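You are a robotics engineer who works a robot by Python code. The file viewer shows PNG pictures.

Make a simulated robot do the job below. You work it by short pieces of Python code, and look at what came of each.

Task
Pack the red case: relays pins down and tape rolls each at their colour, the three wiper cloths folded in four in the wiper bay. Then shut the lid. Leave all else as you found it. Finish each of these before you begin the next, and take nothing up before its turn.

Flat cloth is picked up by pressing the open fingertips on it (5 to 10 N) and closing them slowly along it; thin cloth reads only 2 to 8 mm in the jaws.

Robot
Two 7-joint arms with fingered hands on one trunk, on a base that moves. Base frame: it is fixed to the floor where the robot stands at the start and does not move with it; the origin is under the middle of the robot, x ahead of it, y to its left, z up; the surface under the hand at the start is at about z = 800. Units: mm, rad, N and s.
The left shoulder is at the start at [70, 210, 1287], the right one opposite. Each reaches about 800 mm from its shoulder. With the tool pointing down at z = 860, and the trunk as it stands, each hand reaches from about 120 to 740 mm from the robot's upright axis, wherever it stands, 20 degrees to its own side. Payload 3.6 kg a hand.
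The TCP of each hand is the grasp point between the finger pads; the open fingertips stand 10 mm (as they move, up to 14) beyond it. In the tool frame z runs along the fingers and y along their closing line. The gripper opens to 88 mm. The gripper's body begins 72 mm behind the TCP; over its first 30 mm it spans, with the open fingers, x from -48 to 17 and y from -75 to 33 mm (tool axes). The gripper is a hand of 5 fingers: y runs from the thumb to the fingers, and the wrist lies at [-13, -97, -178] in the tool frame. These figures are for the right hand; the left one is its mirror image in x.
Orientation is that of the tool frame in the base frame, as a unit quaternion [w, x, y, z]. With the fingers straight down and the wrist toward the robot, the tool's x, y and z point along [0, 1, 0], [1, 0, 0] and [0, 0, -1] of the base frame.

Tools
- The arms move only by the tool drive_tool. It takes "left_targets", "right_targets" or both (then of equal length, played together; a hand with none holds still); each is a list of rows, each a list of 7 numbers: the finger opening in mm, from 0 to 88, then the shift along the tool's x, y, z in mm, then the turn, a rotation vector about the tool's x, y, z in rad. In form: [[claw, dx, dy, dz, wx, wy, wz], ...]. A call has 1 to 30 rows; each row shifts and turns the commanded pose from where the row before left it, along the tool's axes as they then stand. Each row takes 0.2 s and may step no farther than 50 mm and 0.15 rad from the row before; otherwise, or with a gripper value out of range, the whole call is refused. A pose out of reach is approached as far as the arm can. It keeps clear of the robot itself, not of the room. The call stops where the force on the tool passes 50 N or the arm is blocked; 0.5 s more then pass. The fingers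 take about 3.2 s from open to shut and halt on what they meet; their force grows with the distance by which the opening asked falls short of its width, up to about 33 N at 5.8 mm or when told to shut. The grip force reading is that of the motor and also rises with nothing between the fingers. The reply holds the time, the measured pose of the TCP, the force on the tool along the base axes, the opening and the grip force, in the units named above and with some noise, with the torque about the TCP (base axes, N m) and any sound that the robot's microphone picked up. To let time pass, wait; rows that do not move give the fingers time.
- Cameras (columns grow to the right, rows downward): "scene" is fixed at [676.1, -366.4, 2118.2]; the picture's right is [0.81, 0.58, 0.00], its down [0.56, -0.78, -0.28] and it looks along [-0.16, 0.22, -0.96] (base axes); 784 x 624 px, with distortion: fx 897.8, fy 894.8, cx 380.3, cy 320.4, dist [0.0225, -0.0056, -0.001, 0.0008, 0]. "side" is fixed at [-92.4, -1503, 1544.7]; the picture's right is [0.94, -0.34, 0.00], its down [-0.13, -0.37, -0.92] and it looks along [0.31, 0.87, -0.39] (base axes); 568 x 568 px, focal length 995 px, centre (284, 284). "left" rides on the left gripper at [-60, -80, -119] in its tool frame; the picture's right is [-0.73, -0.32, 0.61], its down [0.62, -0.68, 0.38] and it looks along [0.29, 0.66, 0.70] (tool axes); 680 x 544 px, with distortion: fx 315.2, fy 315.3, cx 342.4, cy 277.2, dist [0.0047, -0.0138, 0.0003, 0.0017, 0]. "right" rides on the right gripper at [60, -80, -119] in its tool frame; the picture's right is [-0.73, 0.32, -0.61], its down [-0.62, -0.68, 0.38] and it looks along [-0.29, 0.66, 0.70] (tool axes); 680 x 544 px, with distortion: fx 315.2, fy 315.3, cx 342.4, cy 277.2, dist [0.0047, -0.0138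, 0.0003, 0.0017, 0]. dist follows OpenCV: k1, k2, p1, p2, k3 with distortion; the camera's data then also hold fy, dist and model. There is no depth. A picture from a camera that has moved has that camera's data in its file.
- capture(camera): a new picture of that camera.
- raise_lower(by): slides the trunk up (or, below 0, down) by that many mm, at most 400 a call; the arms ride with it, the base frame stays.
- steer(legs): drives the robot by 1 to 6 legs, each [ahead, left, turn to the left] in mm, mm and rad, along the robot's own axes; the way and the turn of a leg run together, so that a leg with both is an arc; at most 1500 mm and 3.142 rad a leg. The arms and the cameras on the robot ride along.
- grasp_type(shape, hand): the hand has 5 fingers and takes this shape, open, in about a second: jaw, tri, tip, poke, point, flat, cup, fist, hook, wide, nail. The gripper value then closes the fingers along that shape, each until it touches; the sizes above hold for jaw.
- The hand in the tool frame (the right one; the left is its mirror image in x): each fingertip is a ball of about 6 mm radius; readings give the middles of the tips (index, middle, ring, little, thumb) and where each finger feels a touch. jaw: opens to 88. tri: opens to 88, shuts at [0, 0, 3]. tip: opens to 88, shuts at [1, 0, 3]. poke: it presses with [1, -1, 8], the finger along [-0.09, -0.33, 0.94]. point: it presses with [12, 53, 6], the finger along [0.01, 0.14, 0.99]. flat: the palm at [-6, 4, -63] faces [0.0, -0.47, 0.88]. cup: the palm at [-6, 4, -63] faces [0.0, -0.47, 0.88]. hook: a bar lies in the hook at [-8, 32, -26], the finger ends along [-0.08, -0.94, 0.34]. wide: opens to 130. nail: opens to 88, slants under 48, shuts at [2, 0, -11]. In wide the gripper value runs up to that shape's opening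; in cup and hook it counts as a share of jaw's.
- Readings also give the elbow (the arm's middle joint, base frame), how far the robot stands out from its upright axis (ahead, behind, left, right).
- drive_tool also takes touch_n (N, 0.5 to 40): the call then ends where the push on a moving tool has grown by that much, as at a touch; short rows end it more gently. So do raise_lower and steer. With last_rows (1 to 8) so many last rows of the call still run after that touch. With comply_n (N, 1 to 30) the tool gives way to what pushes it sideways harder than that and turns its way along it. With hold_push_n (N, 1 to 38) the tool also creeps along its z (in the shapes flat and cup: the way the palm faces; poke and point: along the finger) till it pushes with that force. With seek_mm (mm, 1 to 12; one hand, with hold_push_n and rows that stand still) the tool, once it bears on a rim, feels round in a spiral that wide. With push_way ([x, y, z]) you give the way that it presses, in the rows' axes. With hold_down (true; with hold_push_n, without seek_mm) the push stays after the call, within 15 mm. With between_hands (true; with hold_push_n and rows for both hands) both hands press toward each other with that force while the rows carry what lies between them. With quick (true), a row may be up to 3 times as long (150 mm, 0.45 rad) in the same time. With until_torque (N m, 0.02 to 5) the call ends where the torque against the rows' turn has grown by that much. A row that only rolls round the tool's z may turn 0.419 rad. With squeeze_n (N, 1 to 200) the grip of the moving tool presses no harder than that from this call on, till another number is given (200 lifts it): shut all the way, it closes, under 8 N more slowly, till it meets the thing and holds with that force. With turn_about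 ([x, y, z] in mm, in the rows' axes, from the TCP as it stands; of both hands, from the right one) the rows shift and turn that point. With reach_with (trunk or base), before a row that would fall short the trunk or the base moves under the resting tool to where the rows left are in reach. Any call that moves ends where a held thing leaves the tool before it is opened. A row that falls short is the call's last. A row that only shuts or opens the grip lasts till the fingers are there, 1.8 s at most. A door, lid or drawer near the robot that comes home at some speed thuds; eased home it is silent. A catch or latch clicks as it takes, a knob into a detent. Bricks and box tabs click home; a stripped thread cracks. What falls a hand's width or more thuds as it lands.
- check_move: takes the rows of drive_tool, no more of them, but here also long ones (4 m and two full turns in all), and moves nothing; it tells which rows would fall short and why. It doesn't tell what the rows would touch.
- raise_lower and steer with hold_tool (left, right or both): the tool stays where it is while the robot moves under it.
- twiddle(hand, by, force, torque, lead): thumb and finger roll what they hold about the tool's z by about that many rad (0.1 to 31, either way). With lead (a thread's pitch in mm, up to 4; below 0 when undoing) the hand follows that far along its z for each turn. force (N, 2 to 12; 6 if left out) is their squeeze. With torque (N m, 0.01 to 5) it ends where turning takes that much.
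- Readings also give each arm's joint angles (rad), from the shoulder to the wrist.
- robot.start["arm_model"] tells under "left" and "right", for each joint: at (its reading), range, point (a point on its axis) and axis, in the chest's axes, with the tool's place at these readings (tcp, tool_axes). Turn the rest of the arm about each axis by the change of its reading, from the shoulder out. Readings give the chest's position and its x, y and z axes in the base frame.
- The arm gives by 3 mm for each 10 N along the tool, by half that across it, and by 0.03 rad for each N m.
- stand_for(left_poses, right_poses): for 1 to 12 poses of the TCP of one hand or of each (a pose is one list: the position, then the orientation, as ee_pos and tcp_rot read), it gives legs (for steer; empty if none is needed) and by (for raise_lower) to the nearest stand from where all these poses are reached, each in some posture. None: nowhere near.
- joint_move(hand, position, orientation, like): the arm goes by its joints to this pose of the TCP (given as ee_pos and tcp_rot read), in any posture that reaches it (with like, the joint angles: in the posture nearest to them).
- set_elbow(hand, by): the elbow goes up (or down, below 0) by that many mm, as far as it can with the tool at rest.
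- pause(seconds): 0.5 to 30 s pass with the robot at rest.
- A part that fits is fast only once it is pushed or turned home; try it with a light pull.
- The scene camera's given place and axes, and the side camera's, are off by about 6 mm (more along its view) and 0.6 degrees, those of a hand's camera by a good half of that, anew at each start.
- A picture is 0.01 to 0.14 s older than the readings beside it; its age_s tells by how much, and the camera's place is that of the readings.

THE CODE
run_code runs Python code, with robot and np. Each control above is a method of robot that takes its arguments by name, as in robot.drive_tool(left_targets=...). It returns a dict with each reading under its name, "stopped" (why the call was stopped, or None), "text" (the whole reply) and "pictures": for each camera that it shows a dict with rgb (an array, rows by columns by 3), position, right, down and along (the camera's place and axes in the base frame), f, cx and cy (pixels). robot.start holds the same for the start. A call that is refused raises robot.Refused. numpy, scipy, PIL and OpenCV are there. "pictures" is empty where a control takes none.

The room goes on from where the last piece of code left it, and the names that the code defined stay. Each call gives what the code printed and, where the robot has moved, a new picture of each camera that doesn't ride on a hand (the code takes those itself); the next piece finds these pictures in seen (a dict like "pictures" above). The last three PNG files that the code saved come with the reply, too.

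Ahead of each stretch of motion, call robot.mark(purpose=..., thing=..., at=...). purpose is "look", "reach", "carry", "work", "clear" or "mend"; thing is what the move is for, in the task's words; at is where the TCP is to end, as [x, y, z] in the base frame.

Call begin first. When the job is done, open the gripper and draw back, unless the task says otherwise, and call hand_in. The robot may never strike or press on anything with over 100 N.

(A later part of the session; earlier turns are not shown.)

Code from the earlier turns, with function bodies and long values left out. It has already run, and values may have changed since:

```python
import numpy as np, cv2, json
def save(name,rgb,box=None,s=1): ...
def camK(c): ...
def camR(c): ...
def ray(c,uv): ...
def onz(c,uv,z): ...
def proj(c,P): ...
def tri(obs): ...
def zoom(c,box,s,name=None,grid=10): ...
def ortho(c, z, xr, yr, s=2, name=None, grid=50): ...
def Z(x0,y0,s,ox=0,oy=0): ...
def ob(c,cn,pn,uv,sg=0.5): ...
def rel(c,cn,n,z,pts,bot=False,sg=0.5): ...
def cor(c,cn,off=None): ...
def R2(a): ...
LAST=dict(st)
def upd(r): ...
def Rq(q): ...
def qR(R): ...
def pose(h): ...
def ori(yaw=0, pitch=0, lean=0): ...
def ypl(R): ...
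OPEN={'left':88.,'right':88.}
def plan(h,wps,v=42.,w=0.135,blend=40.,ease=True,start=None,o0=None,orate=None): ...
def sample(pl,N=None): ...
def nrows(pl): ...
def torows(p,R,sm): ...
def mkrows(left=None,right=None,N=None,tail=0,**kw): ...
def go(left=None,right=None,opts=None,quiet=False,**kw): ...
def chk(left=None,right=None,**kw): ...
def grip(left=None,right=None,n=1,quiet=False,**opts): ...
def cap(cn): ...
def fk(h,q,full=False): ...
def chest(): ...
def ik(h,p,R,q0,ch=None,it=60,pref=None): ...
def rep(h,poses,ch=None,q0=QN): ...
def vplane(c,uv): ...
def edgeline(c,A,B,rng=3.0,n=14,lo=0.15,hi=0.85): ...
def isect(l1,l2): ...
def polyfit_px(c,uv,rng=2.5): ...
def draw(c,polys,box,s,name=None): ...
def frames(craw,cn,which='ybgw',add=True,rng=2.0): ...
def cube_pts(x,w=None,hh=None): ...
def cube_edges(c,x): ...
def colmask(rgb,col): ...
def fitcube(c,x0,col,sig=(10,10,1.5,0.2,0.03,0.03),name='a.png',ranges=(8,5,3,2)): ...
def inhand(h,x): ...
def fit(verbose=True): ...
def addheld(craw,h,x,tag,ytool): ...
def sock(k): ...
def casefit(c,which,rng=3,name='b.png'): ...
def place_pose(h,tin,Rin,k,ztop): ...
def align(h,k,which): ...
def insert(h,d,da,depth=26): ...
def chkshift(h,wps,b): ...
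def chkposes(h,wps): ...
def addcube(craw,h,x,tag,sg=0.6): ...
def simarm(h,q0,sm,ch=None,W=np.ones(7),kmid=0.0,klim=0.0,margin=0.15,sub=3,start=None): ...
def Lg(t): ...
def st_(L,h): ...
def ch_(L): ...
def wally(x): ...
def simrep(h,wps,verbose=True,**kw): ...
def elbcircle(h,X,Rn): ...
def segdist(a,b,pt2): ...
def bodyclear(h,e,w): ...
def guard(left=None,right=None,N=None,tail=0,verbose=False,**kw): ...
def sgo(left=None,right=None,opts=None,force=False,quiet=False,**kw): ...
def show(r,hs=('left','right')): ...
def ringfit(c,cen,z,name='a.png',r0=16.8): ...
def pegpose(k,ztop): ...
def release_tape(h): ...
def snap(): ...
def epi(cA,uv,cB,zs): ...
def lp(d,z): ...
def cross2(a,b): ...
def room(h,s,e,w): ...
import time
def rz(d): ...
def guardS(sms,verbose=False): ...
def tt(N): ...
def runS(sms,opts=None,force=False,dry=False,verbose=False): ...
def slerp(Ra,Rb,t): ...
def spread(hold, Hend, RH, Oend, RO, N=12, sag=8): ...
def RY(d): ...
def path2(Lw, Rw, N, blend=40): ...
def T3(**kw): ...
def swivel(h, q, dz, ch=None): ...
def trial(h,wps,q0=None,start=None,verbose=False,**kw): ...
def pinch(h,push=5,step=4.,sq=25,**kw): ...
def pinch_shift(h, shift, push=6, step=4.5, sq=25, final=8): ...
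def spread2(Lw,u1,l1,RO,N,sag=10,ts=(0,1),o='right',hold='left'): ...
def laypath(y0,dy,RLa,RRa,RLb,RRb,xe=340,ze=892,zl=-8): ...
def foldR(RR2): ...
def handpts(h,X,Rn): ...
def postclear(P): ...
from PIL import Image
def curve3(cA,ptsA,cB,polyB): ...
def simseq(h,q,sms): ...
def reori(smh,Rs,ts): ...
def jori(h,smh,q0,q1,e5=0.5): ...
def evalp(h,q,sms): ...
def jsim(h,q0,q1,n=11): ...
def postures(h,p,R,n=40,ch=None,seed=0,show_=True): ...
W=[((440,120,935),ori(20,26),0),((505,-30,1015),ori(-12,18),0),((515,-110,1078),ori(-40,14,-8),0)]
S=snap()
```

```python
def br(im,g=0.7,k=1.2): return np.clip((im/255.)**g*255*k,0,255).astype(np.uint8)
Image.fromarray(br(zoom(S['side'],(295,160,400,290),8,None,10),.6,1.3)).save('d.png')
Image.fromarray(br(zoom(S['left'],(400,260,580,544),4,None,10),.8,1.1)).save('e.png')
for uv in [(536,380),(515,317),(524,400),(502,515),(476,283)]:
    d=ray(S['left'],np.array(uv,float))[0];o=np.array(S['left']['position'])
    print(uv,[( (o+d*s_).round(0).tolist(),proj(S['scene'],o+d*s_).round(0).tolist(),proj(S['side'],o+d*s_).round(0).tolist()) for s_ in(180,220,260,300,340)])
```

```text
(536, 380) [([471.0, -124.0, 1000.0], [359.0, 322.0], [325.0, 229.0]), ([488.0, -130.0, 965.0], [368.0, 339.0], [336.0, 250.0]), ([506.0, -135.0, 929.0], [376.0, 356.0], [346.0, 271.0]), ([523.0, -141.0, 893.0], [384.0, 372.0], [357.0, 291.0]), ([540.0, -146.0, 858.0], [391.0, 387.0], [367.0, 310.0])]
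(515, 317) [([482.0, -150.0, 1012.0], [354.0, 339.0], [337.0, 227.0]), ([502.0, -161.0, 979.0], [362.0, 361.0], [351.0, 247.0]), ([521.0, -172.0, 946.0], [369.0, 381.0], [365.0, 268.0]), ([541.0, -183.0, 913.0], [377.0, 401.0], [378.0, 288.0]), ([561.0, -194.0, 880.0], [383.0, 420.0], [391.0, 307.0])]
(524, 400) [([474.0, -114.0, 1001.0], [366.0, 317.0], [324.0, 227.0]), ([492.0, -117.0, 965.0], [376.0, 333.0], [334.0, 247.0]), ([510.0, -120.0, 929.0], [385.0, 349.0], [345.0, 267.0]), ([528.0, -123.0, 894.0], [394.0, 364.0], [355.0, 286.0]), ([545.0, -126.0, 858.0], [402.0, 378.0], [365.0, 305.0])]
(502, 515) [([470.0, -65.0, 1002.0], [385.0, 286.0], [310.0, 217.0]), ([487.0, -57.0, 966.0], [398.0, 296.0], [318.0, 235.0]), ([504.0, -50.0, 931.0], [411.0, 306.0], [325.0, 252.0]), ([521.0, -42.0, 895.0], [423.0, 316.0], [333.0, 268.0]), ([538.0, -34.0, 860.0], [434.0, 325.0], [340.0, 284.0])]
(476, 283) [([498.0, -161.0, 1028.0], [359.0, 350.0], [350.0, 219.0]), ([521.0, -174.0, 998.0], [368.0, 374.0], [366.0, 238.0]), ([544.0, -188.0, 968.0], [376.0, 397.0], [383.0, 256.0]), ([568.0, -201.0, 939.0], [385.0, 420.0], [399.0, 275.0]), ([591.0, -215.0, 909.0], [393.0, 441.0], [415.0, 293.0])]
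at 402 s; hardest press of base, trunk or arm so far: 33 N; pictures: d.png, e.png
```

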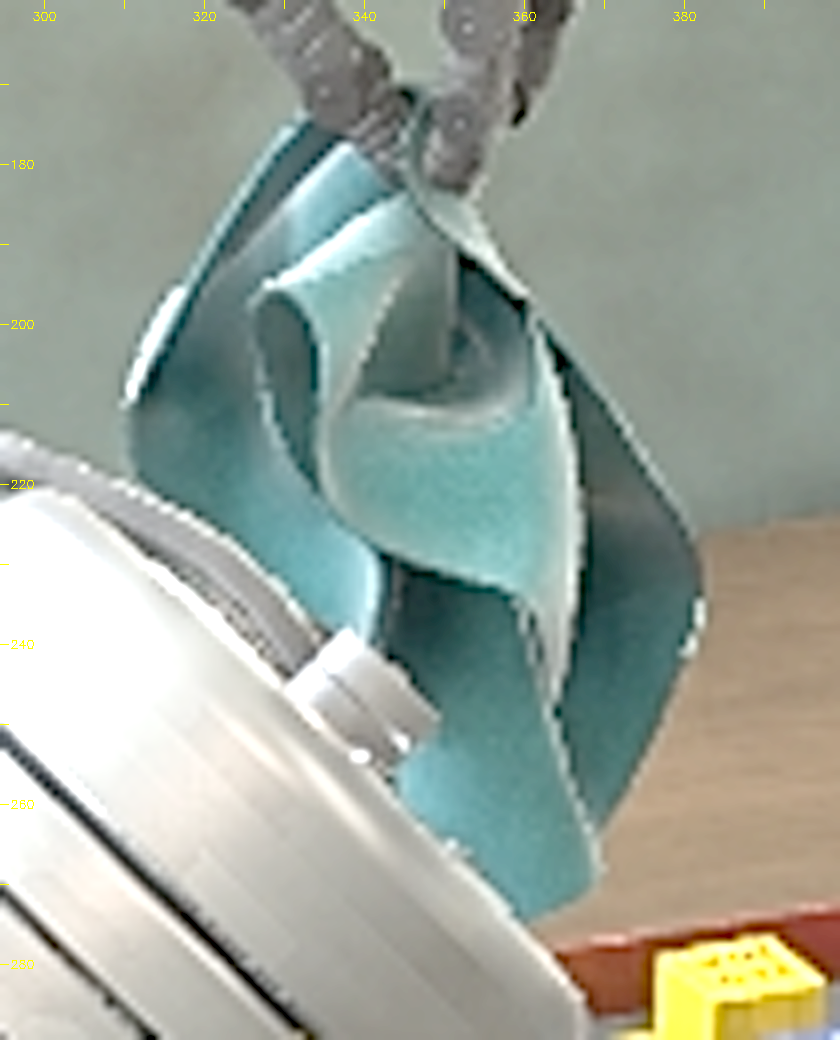

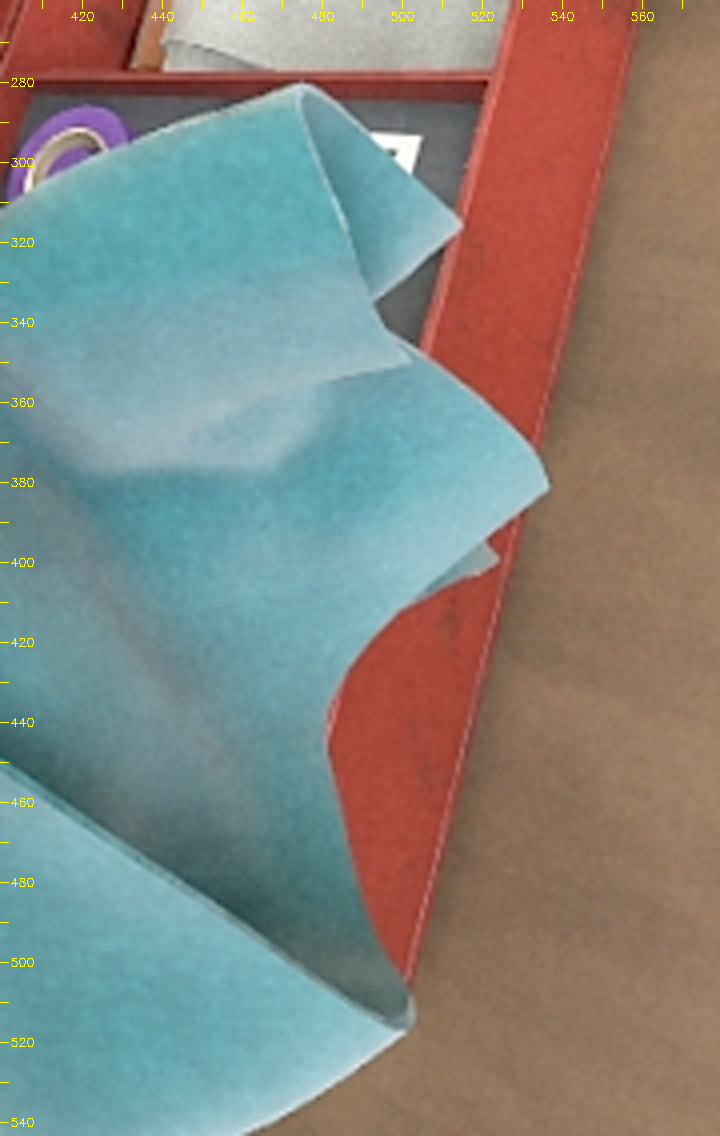

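```python
robot.mark(purpose='mend',thing='teal wiper cloth (a second fold was caught; take a free corner with the right hand)',at=[455,-232,962])
Wr=[((455,-232,962),ori(16,0,-74),26)]
ok=guard(right=Wr,verbose=True);print(postclear(handpts('right',*Wr[0][:2])))
if ok:
    r=upd(robot.grasp_type(shape='tri',hand='right'));OPEN['right']=88
    sgo(right=Wr,orate=7)
    time.sleep(1);S=snap()
    Image.fromarray(S['left']['rgb']).resize((1020,816)).save('l.png');Image.fromarray(br(S['right']['rgb'],.75,1.1)).resize((1360,1088)).save('r.png')
    Image.fromarray(br(zoom(S['side'],(295,160,400,300),7,None,10),.6,1.3)).save('d.png')
```

```text
right: 10 rows, joint margin 0.21 (j4, row 1), room 31, worst swing -10, body 128, err 0, end q [ 0.91  0.83 -1.7   1.81  0.83  0.24  1.5 ] elbow [ 287. -650. 1143.] OK
    [ 388. -376.  904.] [ 20.  -0. -14.] [ 0.75  1.17 -1.56  2.3   0.27 -0.75  1.3 ] [ 211. -713. 1180.]
    [ 397. -358.  911.] [ 19.   0. -22.] [ 0.77  1.15 -1.54  2.26  0.36 -0.63  1.31] [ 216. -711. 1179.]
    [ 405. -340.  918.] [ 19.   0. -29.] [ 0.78  1.13 -1.54  2.21  0.44 -0.51  1.33] [ 222. -707. 1176.]
    [ 413. -322.  925.] [ 18.   0. -37.] [ 0.8   1.1  -1.54  2.15  0.53 -0.39  1.34] [ 230. -702. 1172.]
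    [ 422. -304.  933.] [ 18.   0. -44.] [ 0.82  1.06 -1.56  2.09  0.61 -0.27  1.34] [ 239. -696. 1167.]
    [ 430. -286.  940.] [ 17.   0. -52.] [ 0.85  1.01 -1.59  2.03  0.69 -0.15  1.35] [ 250. -687. 1162.]
    [ 438. -268.  947.] [ 17.   0. -59.] [ 0.88  0.96 -1.64  1.96  0.76 -0.02  1.38] [ 263. -677. 1158.]
    [ 447. -250.  955.] [ 16.   0. -67.] [ 0.9   0.9  -1.68  1.89  0.8   0.11  1.43] [ 276. -664. 1152.]
    [ 452. -237.  960.] [ 16.   0. -72.] [ 0.91  0.85 -1.7   1.83  0.82  0.2   1.48] [ 284. -654. 1146.]
    [ 455. -232.  962.] [ 16.  -0. -74.] [ 0.91  0.83 -1.7   1.81  0.83  0.24  1.5 ] [ 287. -650. 1143.]
86.09522956208708
right: 11 rows, joint margin 0.21 (j4, row 1), room 31, worst swing -10, body 128, err 0, end q [ 0.91  0.83 -1.7   1.81  0.83  0.24  1.5 ] elbow [ 287. -650. 1143.] OK
right t 405.9 [ 455.3 -231.5  962.3] [ 1.597e+01  4.000e-02 -7.414e+01] F [2.7, -1.5, 0.8] open 24.6 grip 0.0 touch None
   elbows [249.0, 190.0, 1109.0] [287.0, -650.0, 1144.0]
at 406 s; hardest press of base, trunk or arm so far: 33 N; pictures: scene, side, l.png, r.png, d.png
```

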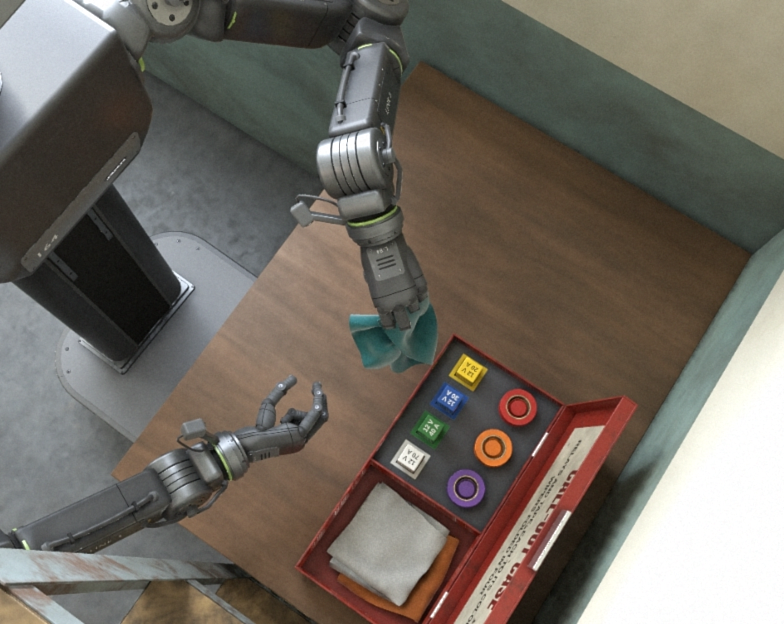

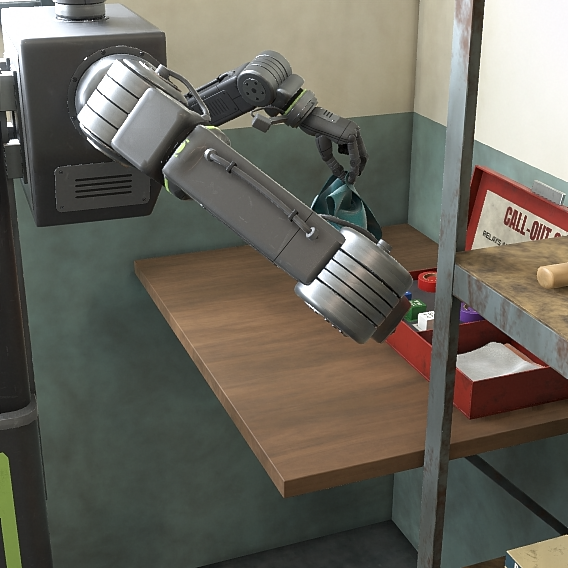

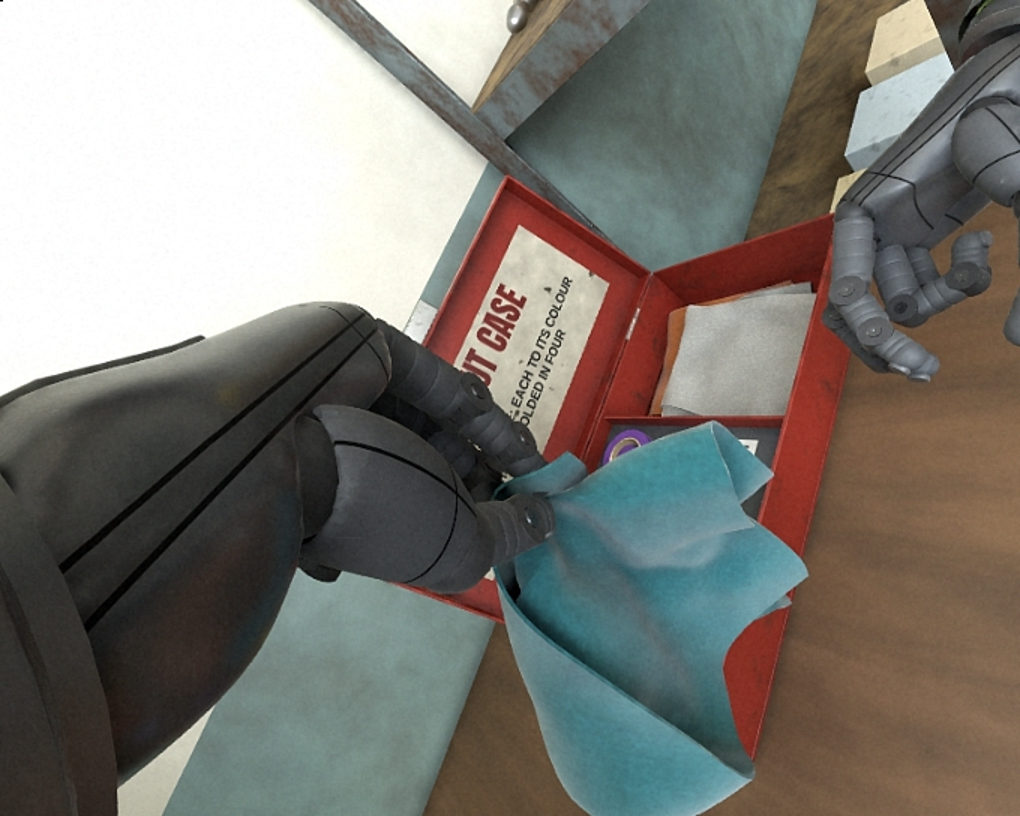

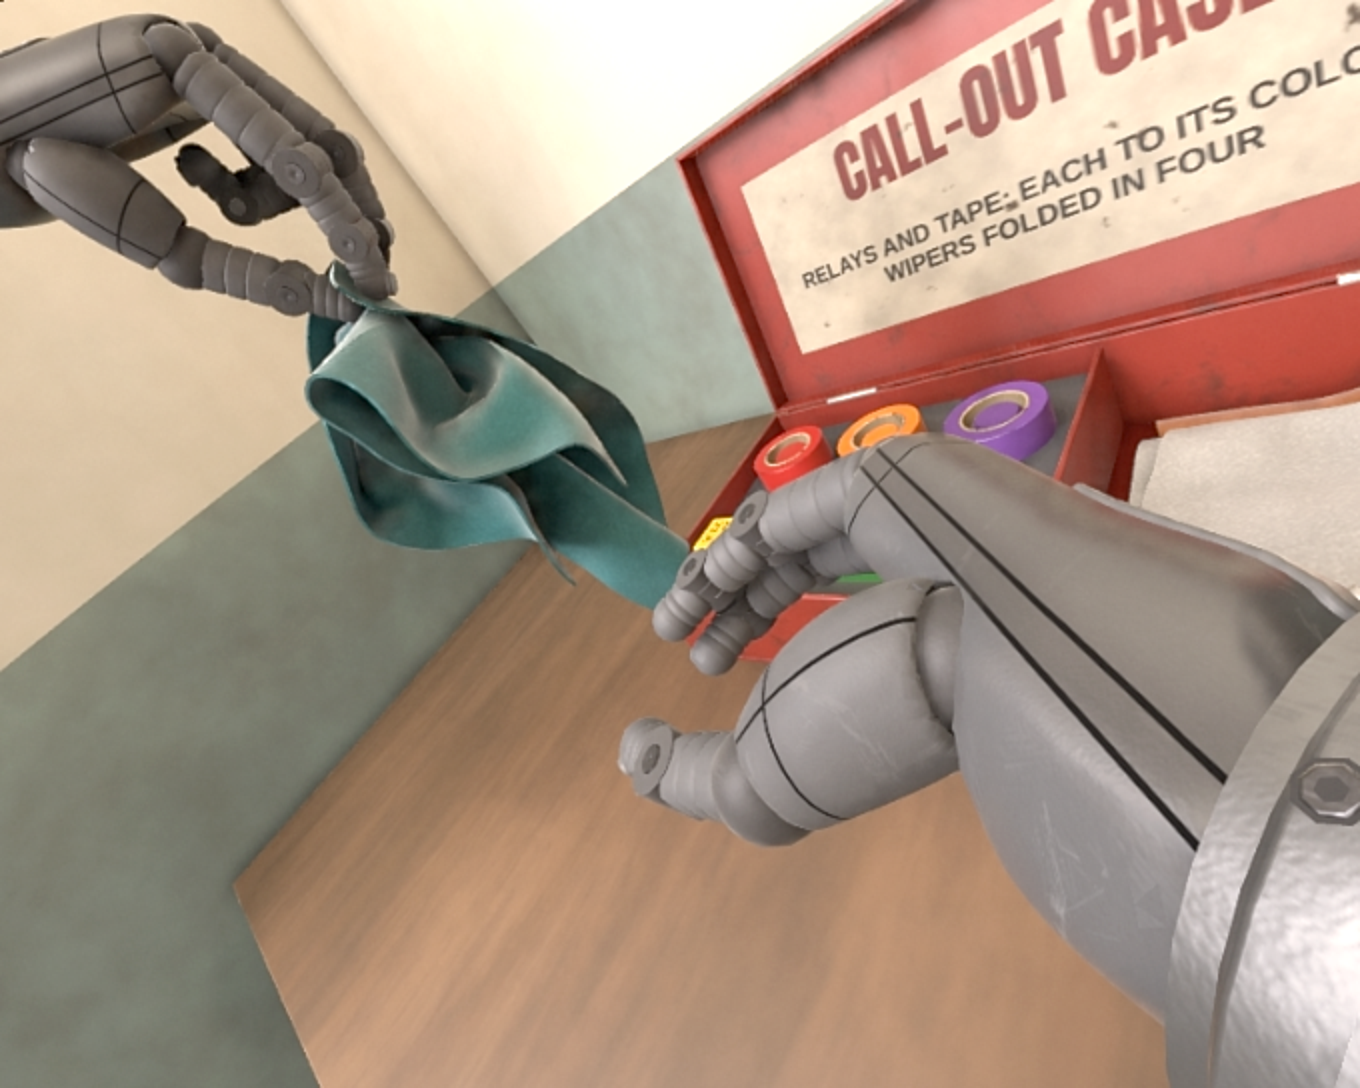

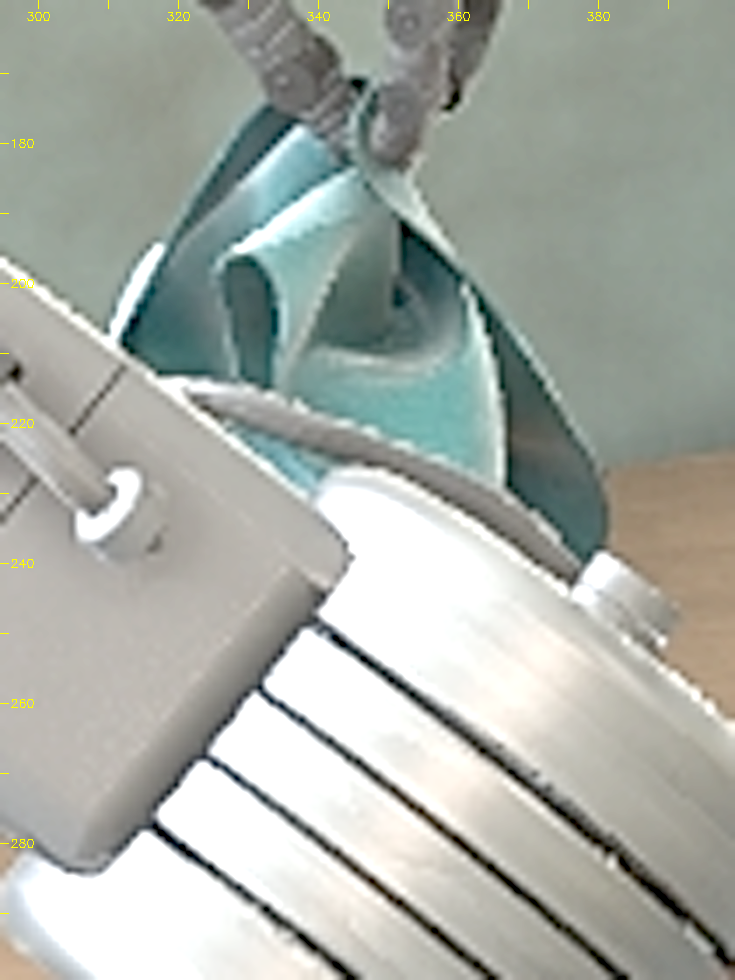

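```python
S=snap()
a=br(zoom(S['left'],(450,300,570,450),6,None,10),.8,1.1);b=br(zoom(S['right'],(210,190,350,340),6,None,10),.6,1.2)
Image.fromarray(np.hstack([a,b])).save('e.png')
T3(left=(538.5,382),right=(287,291))
```

```text
[ 492.9 -130.4  954.3] [[np.float64(-1.6), np.float64(-0.8)], [np.float64(-0.4), np.float64(1.1)]]
at 406 s; hardest press of base, trunk or arm so far: 33 N; pictures: e.png
```

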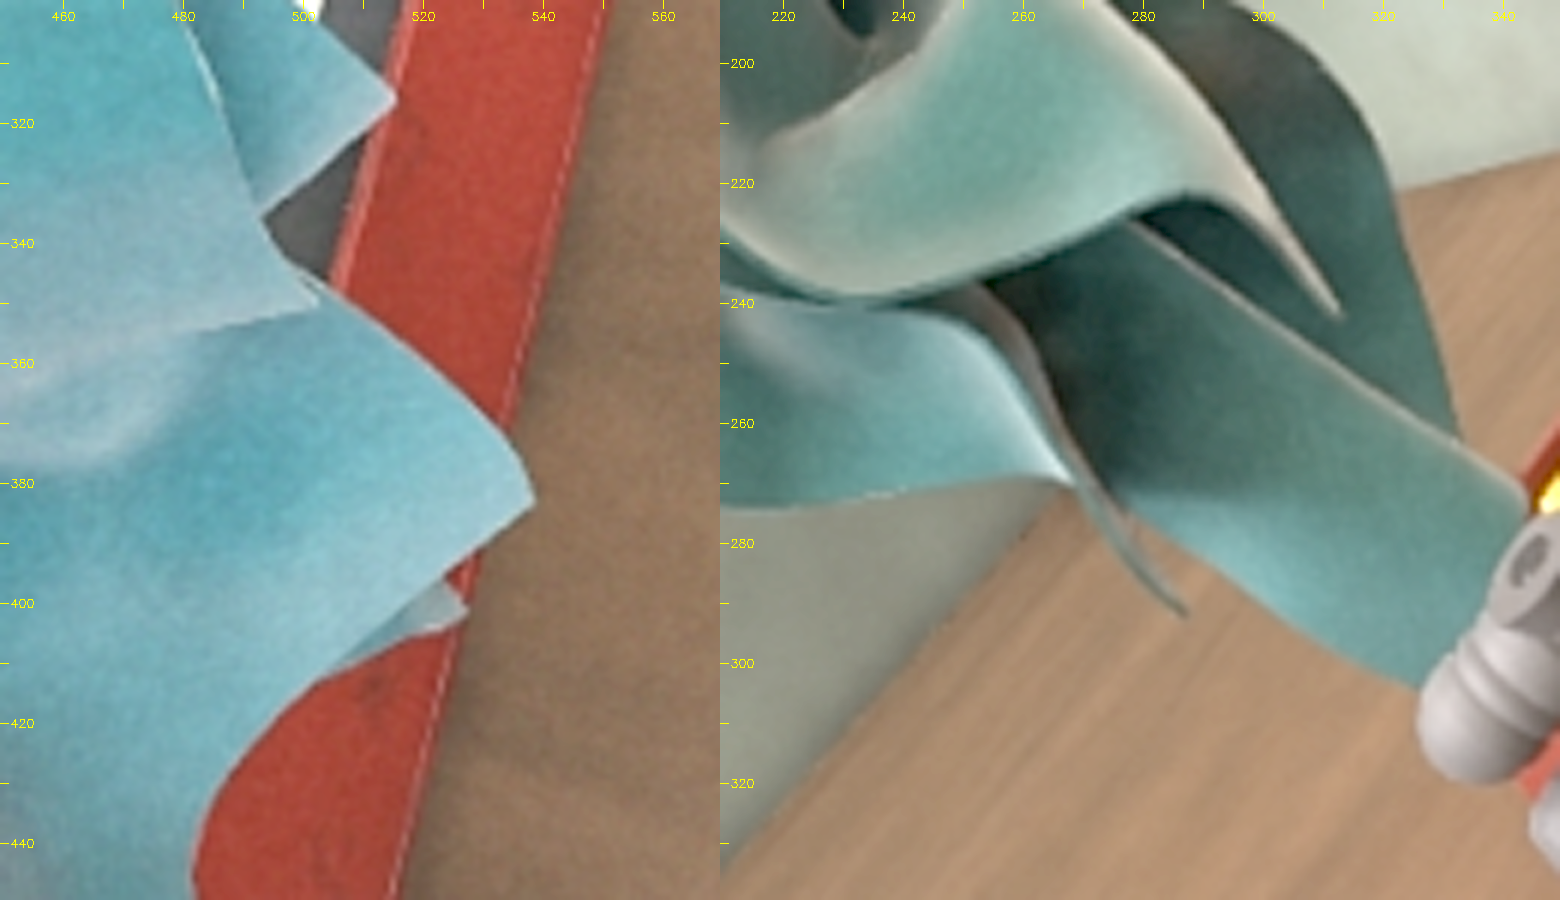

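```python
N1=T3(left=(538.5,382.5),right=(287,291.5))
print('near hem');hn=curve3('left',[(533,371),(525,363),(515,355),(505,348)],'right',[(287,291.5),(277,282),(270,270),(263,255),(256,245),(247,241),(230,240)])
print('far hem');hf=curve3('left',[(530,390),(515,402),(502,413),(487,430)],'right',[(287,291.5),(277,280),(268,270),(258,268.5),(235,272),(210,274)])
print('4th');C4=T3(left=(515.5,316),right=(313,242.5))
T3(left=(477,282),right=(287,221))
print('behind');T3(scene=(398,374),right=(343,272))
```

```text
[ 492.8 -130.2  954. ] [[np.float64(-1.4), np.float64(-0.7)], [np.float64(-0.3), np.float64(0.9)]]
near hem
(533, 371) [279.8 284.6] [ 491.4 -134.   964.4] 0.1
(525, 363) [273.  275.2] [ 491.8 -135.6  974.1] 0.1
(515, 355) [267.5 264.7] [ 493.4 -136.9  983.1] 0.0
(505, 348) [262.9 254.8] [ 495.3 -137.8  991. ] 0.1
far hem
(530, 390) [232.6 272.2] [ 476.3 -119.5  992.8] 0.0
(515, 402) [243.2 270.8] [ 485.4 -112.2  985.6] 0.0
(502, 413) [251.9 269.4] [ 493.9 -104.7  979. ] 0.0
(487, 430) [262.1 269.1] [505.2 -92.7 968.7] 0.0
4th
[ 511.5 -165.4  976.4] [[np.float64(-11.2), np.float64(-6.2)], [np.float64(-2.9), np.float64(10.0)]]
[ 511.7 -169.6 1006.1] [[np.float64(3.3), np.float64(1.8)], [np.float64(0.5), np.float64(-3.3)]]
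behind
[ 543.6 -137.   927.1] [[np.float64(-0.2), np.float64(-0.8)], [np.float64(1.2), np.float64(-0.5)]]
at 406 s; hardest press of base, trunk or arm so far: 33 N; pictures: none, as the robot has not moved
```

```python
C4=T3(right=(313,242.5),side=(364,249));print(proj(S['left'],C4))
Rp=ori(-15,0,-82);Pp=np.array([496,-120.5,969.5]);G=Pp-2.5*Rp.apply([0,0,1])
print('C4 in tool',Rp.inv().apply(C4-G).round(0),'N1',Rp.inv().apply(N1-G).round(0),Rp.inv().apply(hn-G).round(0))
Wr=[(G-45*Rp.apply([0,0,1])+[-6,0,-12],Rp,22),(G,Rp,22)]
guard(right=Wr,v=26,blend=25,verbose=True)
```

```text
[ 529.8 -147.7  970. ] [[np.float64(2.0), np.float64(1.7)], [np.float64(-0.2), np.float64(-1.2)]]
[476.3451299  334.29863573]
C4 in tool [ -2.  40. -15.] N1 [-17.  -1.  -5.] [[ -7.  -1. -11.]
 [  2.  -0. -14.]
 [ 11.   2. -16.]
 [ 19.   4. -17.]]
right: 8 rows, joint margin 0.39 (j2, row 8), room 46, worst swing -12, body 8, err 0, end q [-0.1  -0.01 -0.56  1.76  0.43 -0.25  0.99] elbow [ 106. -422.  980.] NOT OK
    [ 458. -224.  963.] [ 12.   0. -75.] [ 0.75  0.82 -1.53  1.83  0.92  0.16  1.34] [ 268. -646. 1118.]
    [ 463. -209.  963.] [  5.   1. -77.] [ 0.38  0.71 -1.11  1.86  0.95 -0.01  1.13] [ 215. -623. 1061.]
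    [ 468. -195.  963.] [ -1.   1. -79.] [ 0.11  0.52 -0.81  1.87  0.81 -0.15  1.07] [ 162. -577. 1015.]
    [ 473. -180.  964.] [ -8.   0. -80.] [-0.04  0.33 -0.65  1.87  0.64 -0.21  1.05] [ 122. -523.  990.]
    [ 478. -166.  965.] [-15.   0. -82.] [-0.15  0.14 -0.55  1.86  0.5  -0.22  1.02] [  90. -468.  981.]
    [ 487. -145.  967.] [-15.  -0. -82.] [-0.13  0.06 -0.55  1.81  0.47 -0.24  1.  ] [  98. -444.  979.]
    [ 493. -129.  969.] [-15.  -0. -82.] [-0.11  0.01 -0.55  1.77  0.44 -0.25  0.99] [ 103. -429.  979.]
    [ 495. -123.  970.] [-15.  -0. -82.] [-0.1  -0.01 -0.56  1.76  0.43 -0.25  0.99] [ 106. -422.  980.]
at 406 s; hardest press of base, trunk or arm so far: 33 N; pictures: none, as the robot has not moved
```

```python
Rp=ori(-5,0,-80);G=Pp-2.5*Rp.apply([0,0,1])
Wr=[(G-45*Rp.apply([0,0,1])+[-10,0,-14],Rp,22),(G,Rp,22)]
robot.mark(purpose='reach',thing='teal wiper cloth, free corner',at=G.round(0).tolist())
sgo(right=Wr,v=24,blend=25)
time.sleep(.8);S=snap()
a=br(zoom(S['left'],(450,300,600,450),6,None,10),.8,1.1);b=br(zoom(S['right'],(250,260,400,410),6,None,10),.6,1.2)
Image.fromarray(np.hstack([a,b])).save('e.png')
```

```text
right: 7 rows, joint margin 0.59 (j2, row 7), room 44, worst swing -11, body 40, err 0, end q [ 0.09  0.19 -0.71  1.74  0.6  -0.27  1.07] elbow [ 161. -481.  986.] OK
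right t 407.8 [ 494.7 -122.6  969.9] [-5.010e+00 -6.000e-02 -7.961e+01] F [3.3, -1.1, 0.7] open 20.7 grip 0.0 touch None
   elbows [250.0, 190.0, 1109.0] [157.0, -480.0, 985.0]
at 409 s; hardest press of base, trunk or arm so far: 33 N; pictures: scene, side, e.png
```

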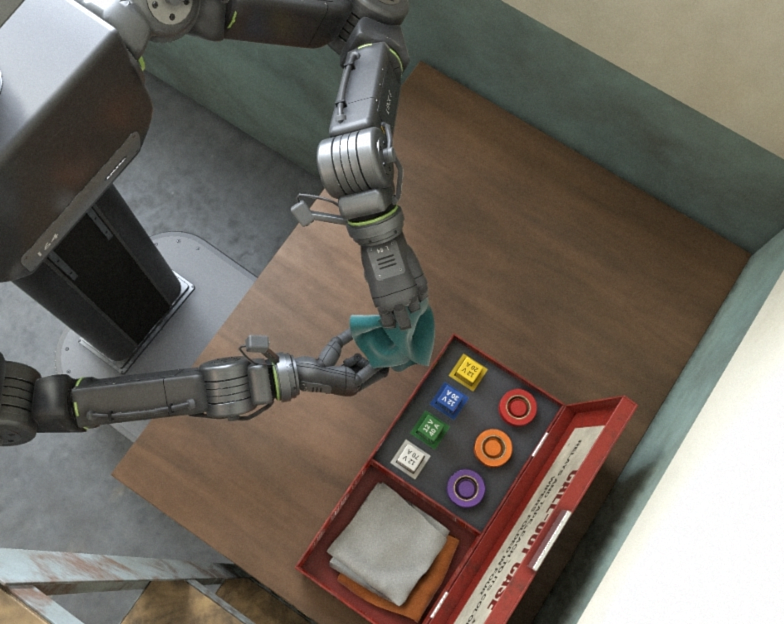

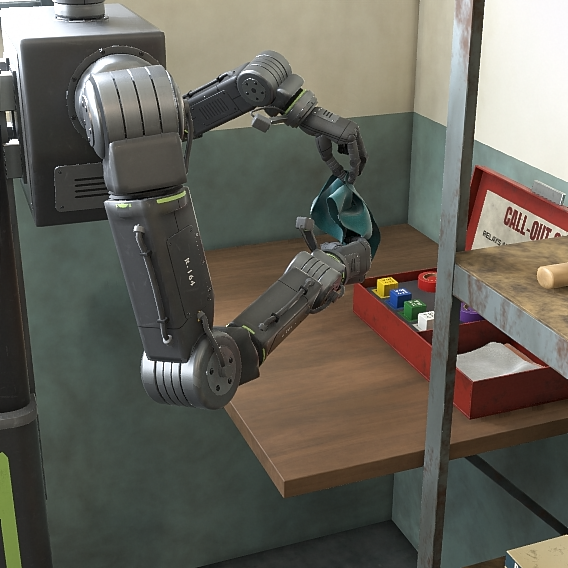

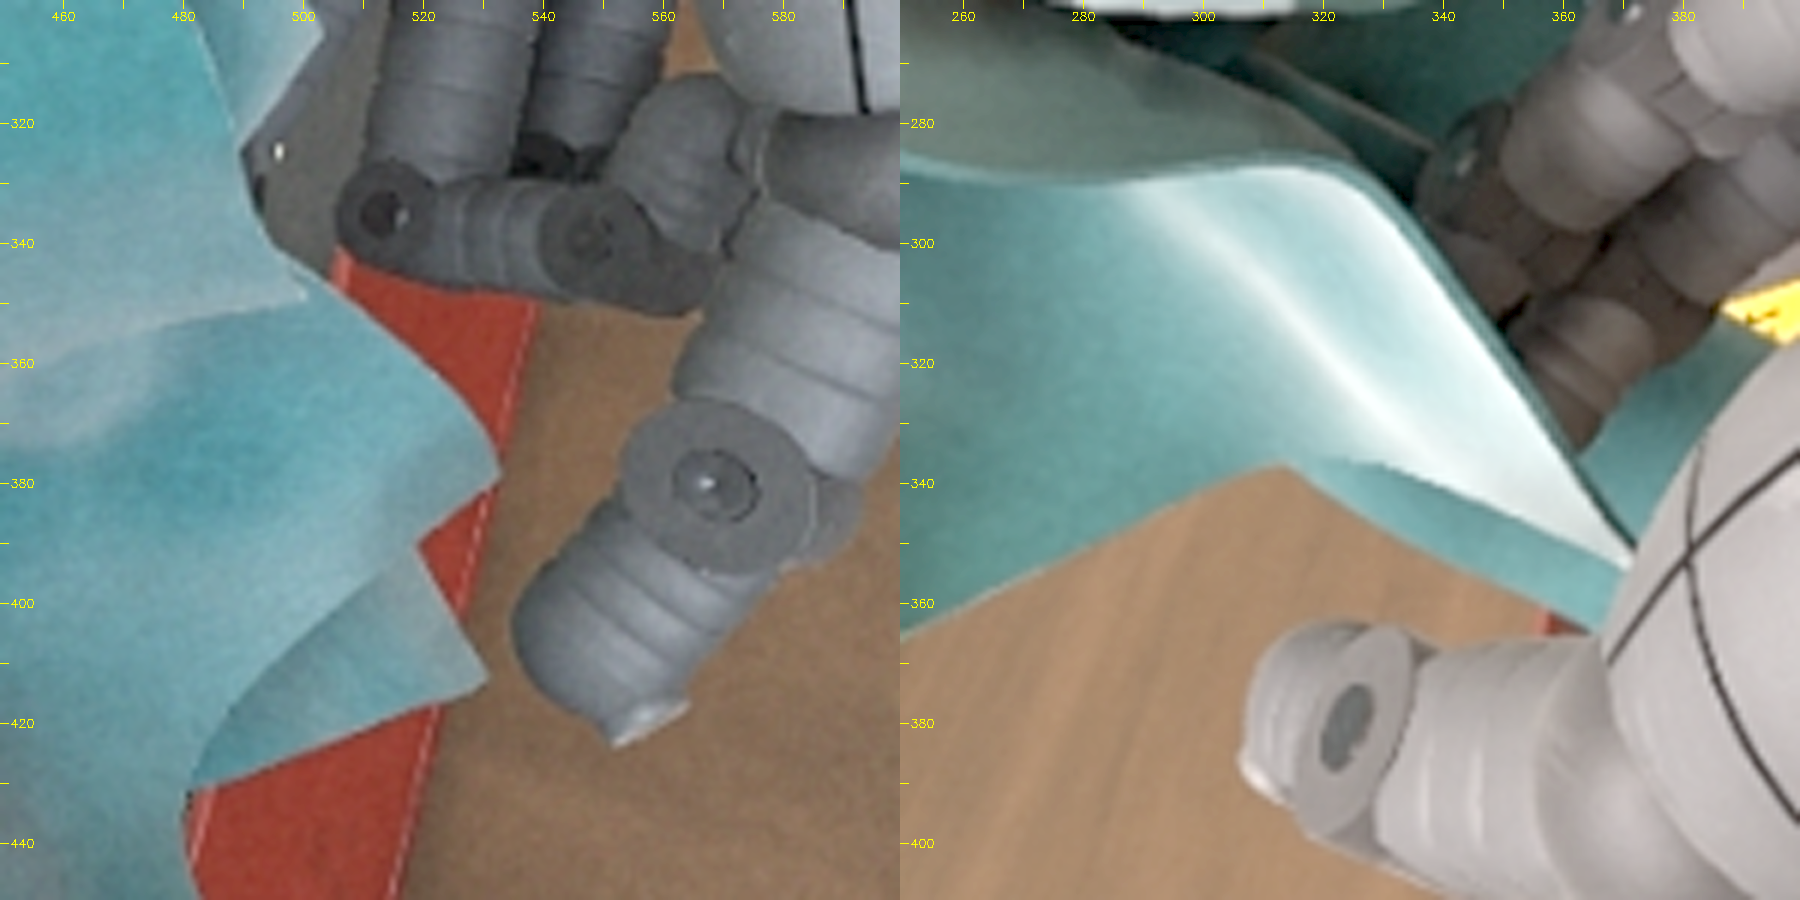

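```python
p,R=pose('right')
c_=T3(left=(533,379),right=(375,356));print('corner',R.inv().apply(c_-p).round(1))
hn=curve3('left',[(529,370),(520,360),(510,351)],'right',[(375,356),(360,334),(347,313),(330,293),(315,286)]);print(R.inv().apply(hn-p).round(1))
hf=curve3('left',[(526,384),(519,390),(505,402),(492,414)],'right',[(375,356),(350,345),(330,337),(313,336),(280,349)]);print(R.inv().apply(hf-p).round(1))
print(proj(S['right'],p+R.apply([0,0,3])),proj(S['left'],p+R.apply([0,0,3])))
```

```text
[ 496.4 -130.9  953.5] [[np.float64(-1.3), np.float64(-0.9)], [np.float64(-0.2), np.float64(1.7)]]
corner [-17.6   2.5  -5.1]
(529, 370) [370.5 349.4] [ 495.3 -134.   961.2] 0.1
(520, 360) [358.9 332.2] [ 495.3 -136.1  973.4] 0.1
(510, 351) [348.4 315.3] [ 496.3 -137.8  983.8] 0.1
[[-10.6   1.6  -9.5]
 [  1.    1.7 -13.9]
 [ 11.    2.9 -17.2]]
(526, 384) [295.3 343. ] [ 478.9 -121.2  992.6] 0.0
(519, 390) [369.  353.3] [ 504.2 -122.2  948.9] 0.0
(505, 402) [354.4 346.9] [ 509.6 -112.   950.6] 0.0
(492, 414) [342.7 342.1] [ 515.1 -102.   951.2] 0.0
[[ 22.3 -15.9  -4.1]
 [-20.4   9.4   5. ]
 [-16.8  13.9  15.1]
 [-14.3  18.5  25.3]]
[336.99206892 345.53499981] [516.35088652 389.60626517]
at 409 s; hardest press of base, trunk or arm so far: 33 N; pictures: none, as the robot has not moved
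```

```python
rows=[[17,-2,1,-1,0,0,0],[12,-1.5,1,-1,0,0,0]]+[[o,0,0,0,0,0,0] for o in (7,2,0,0,0)]
r=upd(robot.drive_tool(right_targets=rows,squeeze_n=10));OPEN['right']=0;show(r,['right']);print(LAST['right_fingertips'])
S=snap()
a=br(zoom(S['left'],(450,300,600,450),6,None,10),.8,1.1);b=br(zoom(S['right'],(250,260,400,410),6,None,10),.6,1.2)
Image.fromarray(np.hstack([a,b])).save('e.png')
```

```text
right t 412.8 [ 497.4 -125.4  966.5] [-5.010e+00 -6.000e-02 -7.961e+01] F [3.6, -0.9, 1.1] open 4.8 grip 9.9 touch None
[[7.4, 6.1, 2.3], [-7.5, 5.2, 2.0], [-20.7, -5.0, -53.8], [-31.2, -5.3, -58.3], [-0.5, -4.3, 0.3]]
at 413 s; hardest press of base, trunk or arm so far: 33 N; pictures: scene, side, e.png
```

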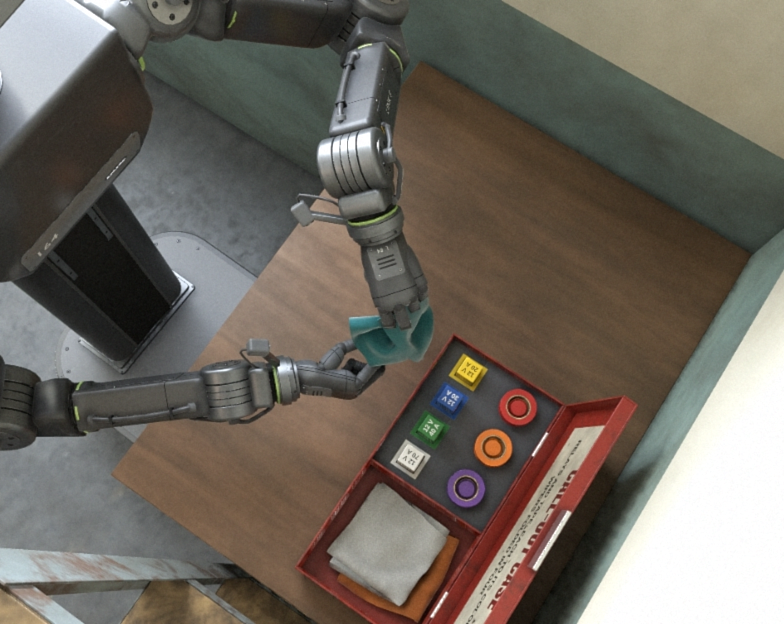

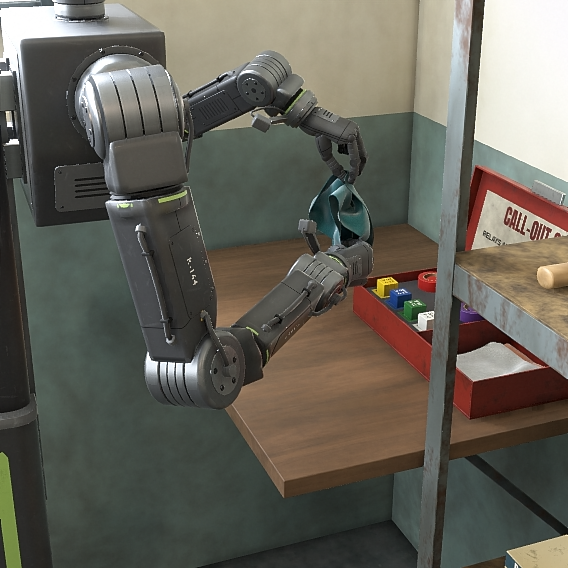

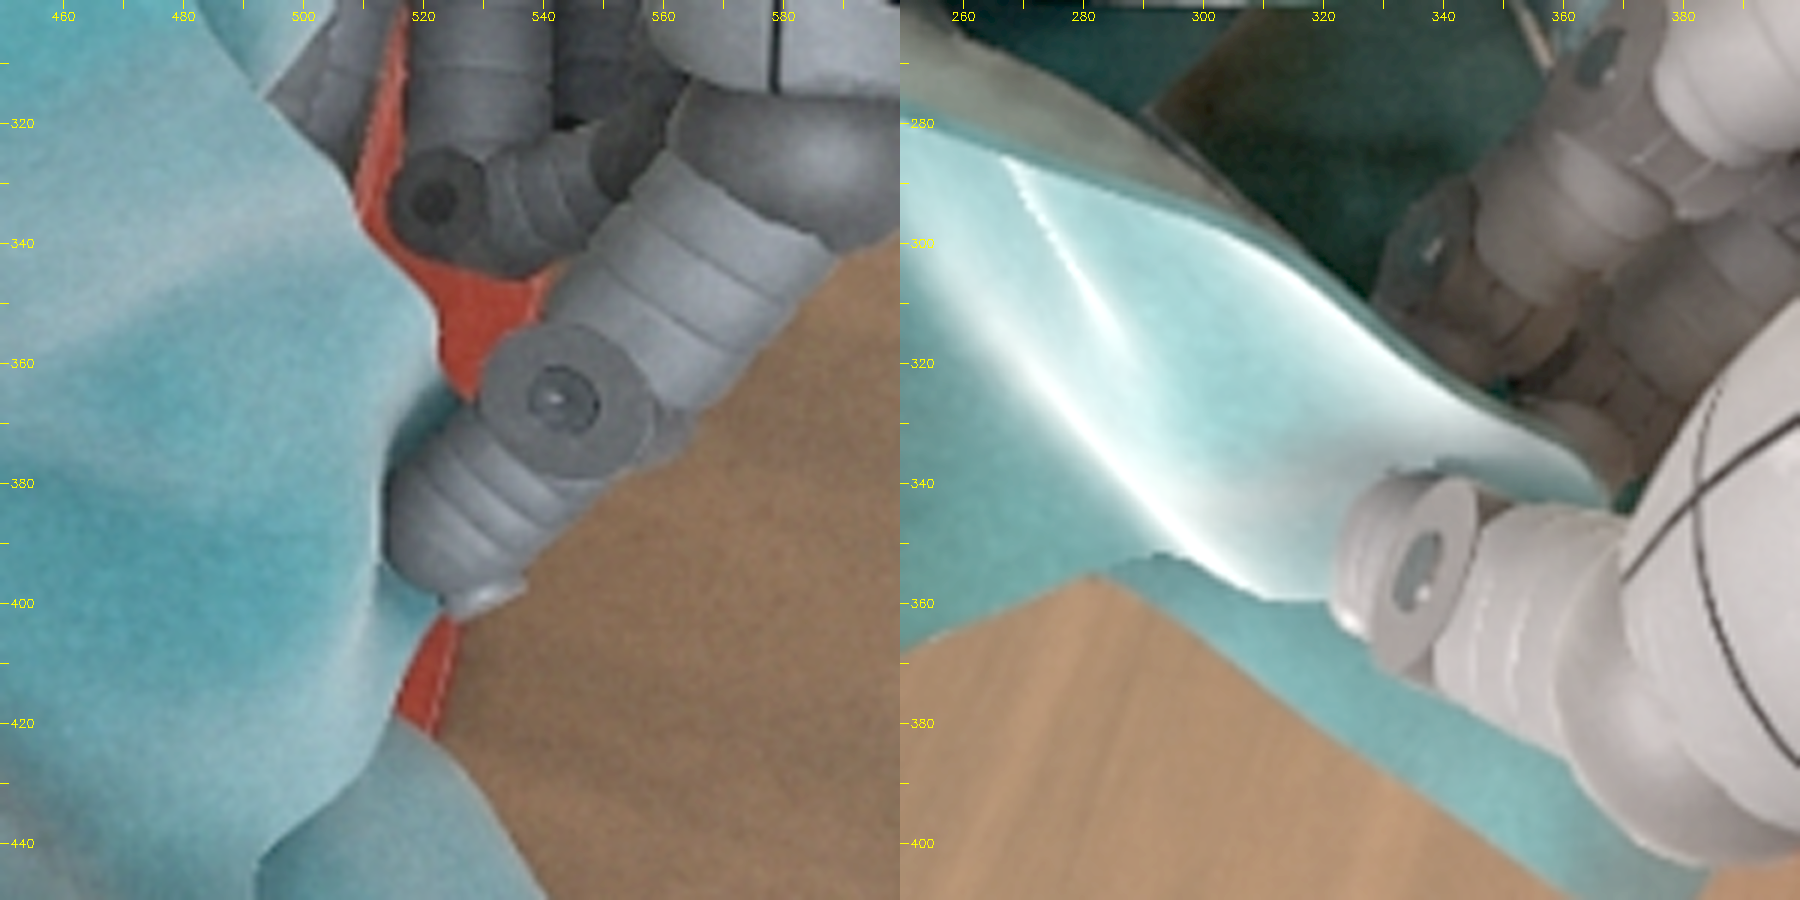

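```python
RL_=pose('left')[1]
Lw=[((512,-85,1072),RL_,0),((505,-75,1062),ori(-35,12,5),0)]
for Rw in ([((492,-172,1010),ori(10,5,-62),0),((485,-185,1085),ori(30,10,-45),0)],
           [((492,-172,1010),ori(20,5,-62),0),((485,-185,1085),ori(50,10,-35),0)]):
    sm=path2(Lw,Rw,10,blend=30);runS(sm,dry=True)
    print([round(np.linalg.norm(a[0]-b[0])) for a,b in zip(sm['left'],sm['right'])])
    print([round(min(np.linalg.norm(x-y) for x in handpts('right',a[0],a[1]) for y in handpts('left',b[0],b[1]))) for a,b in zip(sm['right'],sm['left'])])
    q=simarm('right',LAST['right_joint angles'],sm['right'])[-1][0]
    for e in [((480,-225,1150),ori(50,12,-20)),((480,-225,1150),ori(70,12,0)),((470,-235,1150),ori(90,12,25)),((490,-225,1150),ori(40,20,-25))]:
        print(ypl(e[1]),end=' ');trial('right',[(*e,0)],q0=q,start=sm['right'][-1][:2])
```

```text
left: 10 rows, joint margin 0.19 (j6, row 1), room 72, worst swing 35, body 128, err 0, end q [ 0.42  0.95 -0.48  2.25  0.97 -1.08  0.3 ] elbow [ 216.  220. 1124.] OK
right: 10 rows, joint margin 0.49 (j4, row 10), room 36, worst swing -11, body 47, err 0, end q [ 0.71  0.59 -0.9   2.03  1.13 -0.83  0.73] elbow [ 299. -594. 1097.] OK
   left_targets max step 5.9 0.051
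   right_targets max step 17.2 0.098
[110, 104, 103, 103, 103, 102, 103, 107, 112, 114]
[161, 152, 144, 137, 130, 123, 117, 114, 115, 115]
[ 50.  12. -20.] right: 6 rows, joint margin 0.30 (j6, row 6), room 14, worst swing 4, body 106, err 0, end q [ 1.02  0.65 -0.91  2.1   1.31 -1.11  0.44] elbow [ 339. -610. 1167.] NOT OK
[70. 12. -0.] right: 9 rows, joint margin 0.26 (j6, row 9), room 16, worst swing 3, body 105, err 0, end q [ 1.11  0.63 -0.99  2.1   1.31 -1.15  0.09] elbow [ 352. -604. 1186.] OK
[90. 12. 25.] right: 12 rows, joint margin 0.24 (j4, row 12), room 27, worst swing 5, body 105, err 0, end q [ 1.11  0.74 -1.04  2.27  1.18 -1.03 -0.24] elbow [ 335. -629. 1191.] OK
[ 40.  20. -25.] right: 5 rows, joint margin 0.34 (j4, row 5), room 26, worst swing 6, body 106, err 0, end q [ 0.89  0.7  -0.86  2.18  1.12 -0.95  0.6 ] elbow [ 315. -623. 1145.] OK
left: 10 rows, joint margin 0.19 (j6, row 1), room 72, worst swing 35, body 128, err 0, end q [ 0.42  0.95 -0.48  2.25  0.97 -1.08  0.3 ] elbow [ 216.  220. 1124.] OK
right: 10 rows, joint margin 0.59 (j6, row 10), room 1, worst swing -14, body 52, err 0, end q [ 1.03  0.61 -1.16  1.87  1.55 -0.82  0.29] elbow [ 345. -596. 1160.] NOT OK
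   left_targets max step 6.4 0.047
   right_targets max step 16.8 0.139
[110, 104, 103, 103, 103, 102, 103, 107, 112, 114]
[161, 150, 141, 132, 121, 110, 101, 96, 95, 95]
[ 50.  12. -20.] right: 2 rows, joint margin 0.42 (j4, row 2), room 3, worst swing -5, body 121, err 0, end q [ 1.2   0.74 -1.13  2.1   1.38 -0.95  0.49] elbow [ 342. -629. 1210.] NOT OK
[70. 12. -0.] right: 7 rows, joint margin 0.40 (j6, row 7), room 1, worst swing -12, body 115, err 0, end q [ 1.27  0.7  -1.17  2.1   1.37 -1.01  0.13] elbow [ 354. -619. 1224.] NOT OK
[90. 12. 25.] right: 10 rows, joint margin 0.24 (j4, row 10), room 2, worst swing -12, body 114, err 0, end q [ 1.25  0.79 -1.2   2.27  1.19 -0.92 -0.18] elbow [ 337. -640. 1222.] NOT OK
[ 40.  20. -25.] right: 4 rows, joint margin 0.34 (j4, row 4), room 3, worst swing -8, body 118, err 0, end q [ 1.07  0.8  -1.08  2.18  1.14 -0.79  0.69] elbow [ 321. -643. 1188.] NOT OK
at 413 s; hardest press of base, trunk or arm so far: 33 N; pictures: scene, side
```

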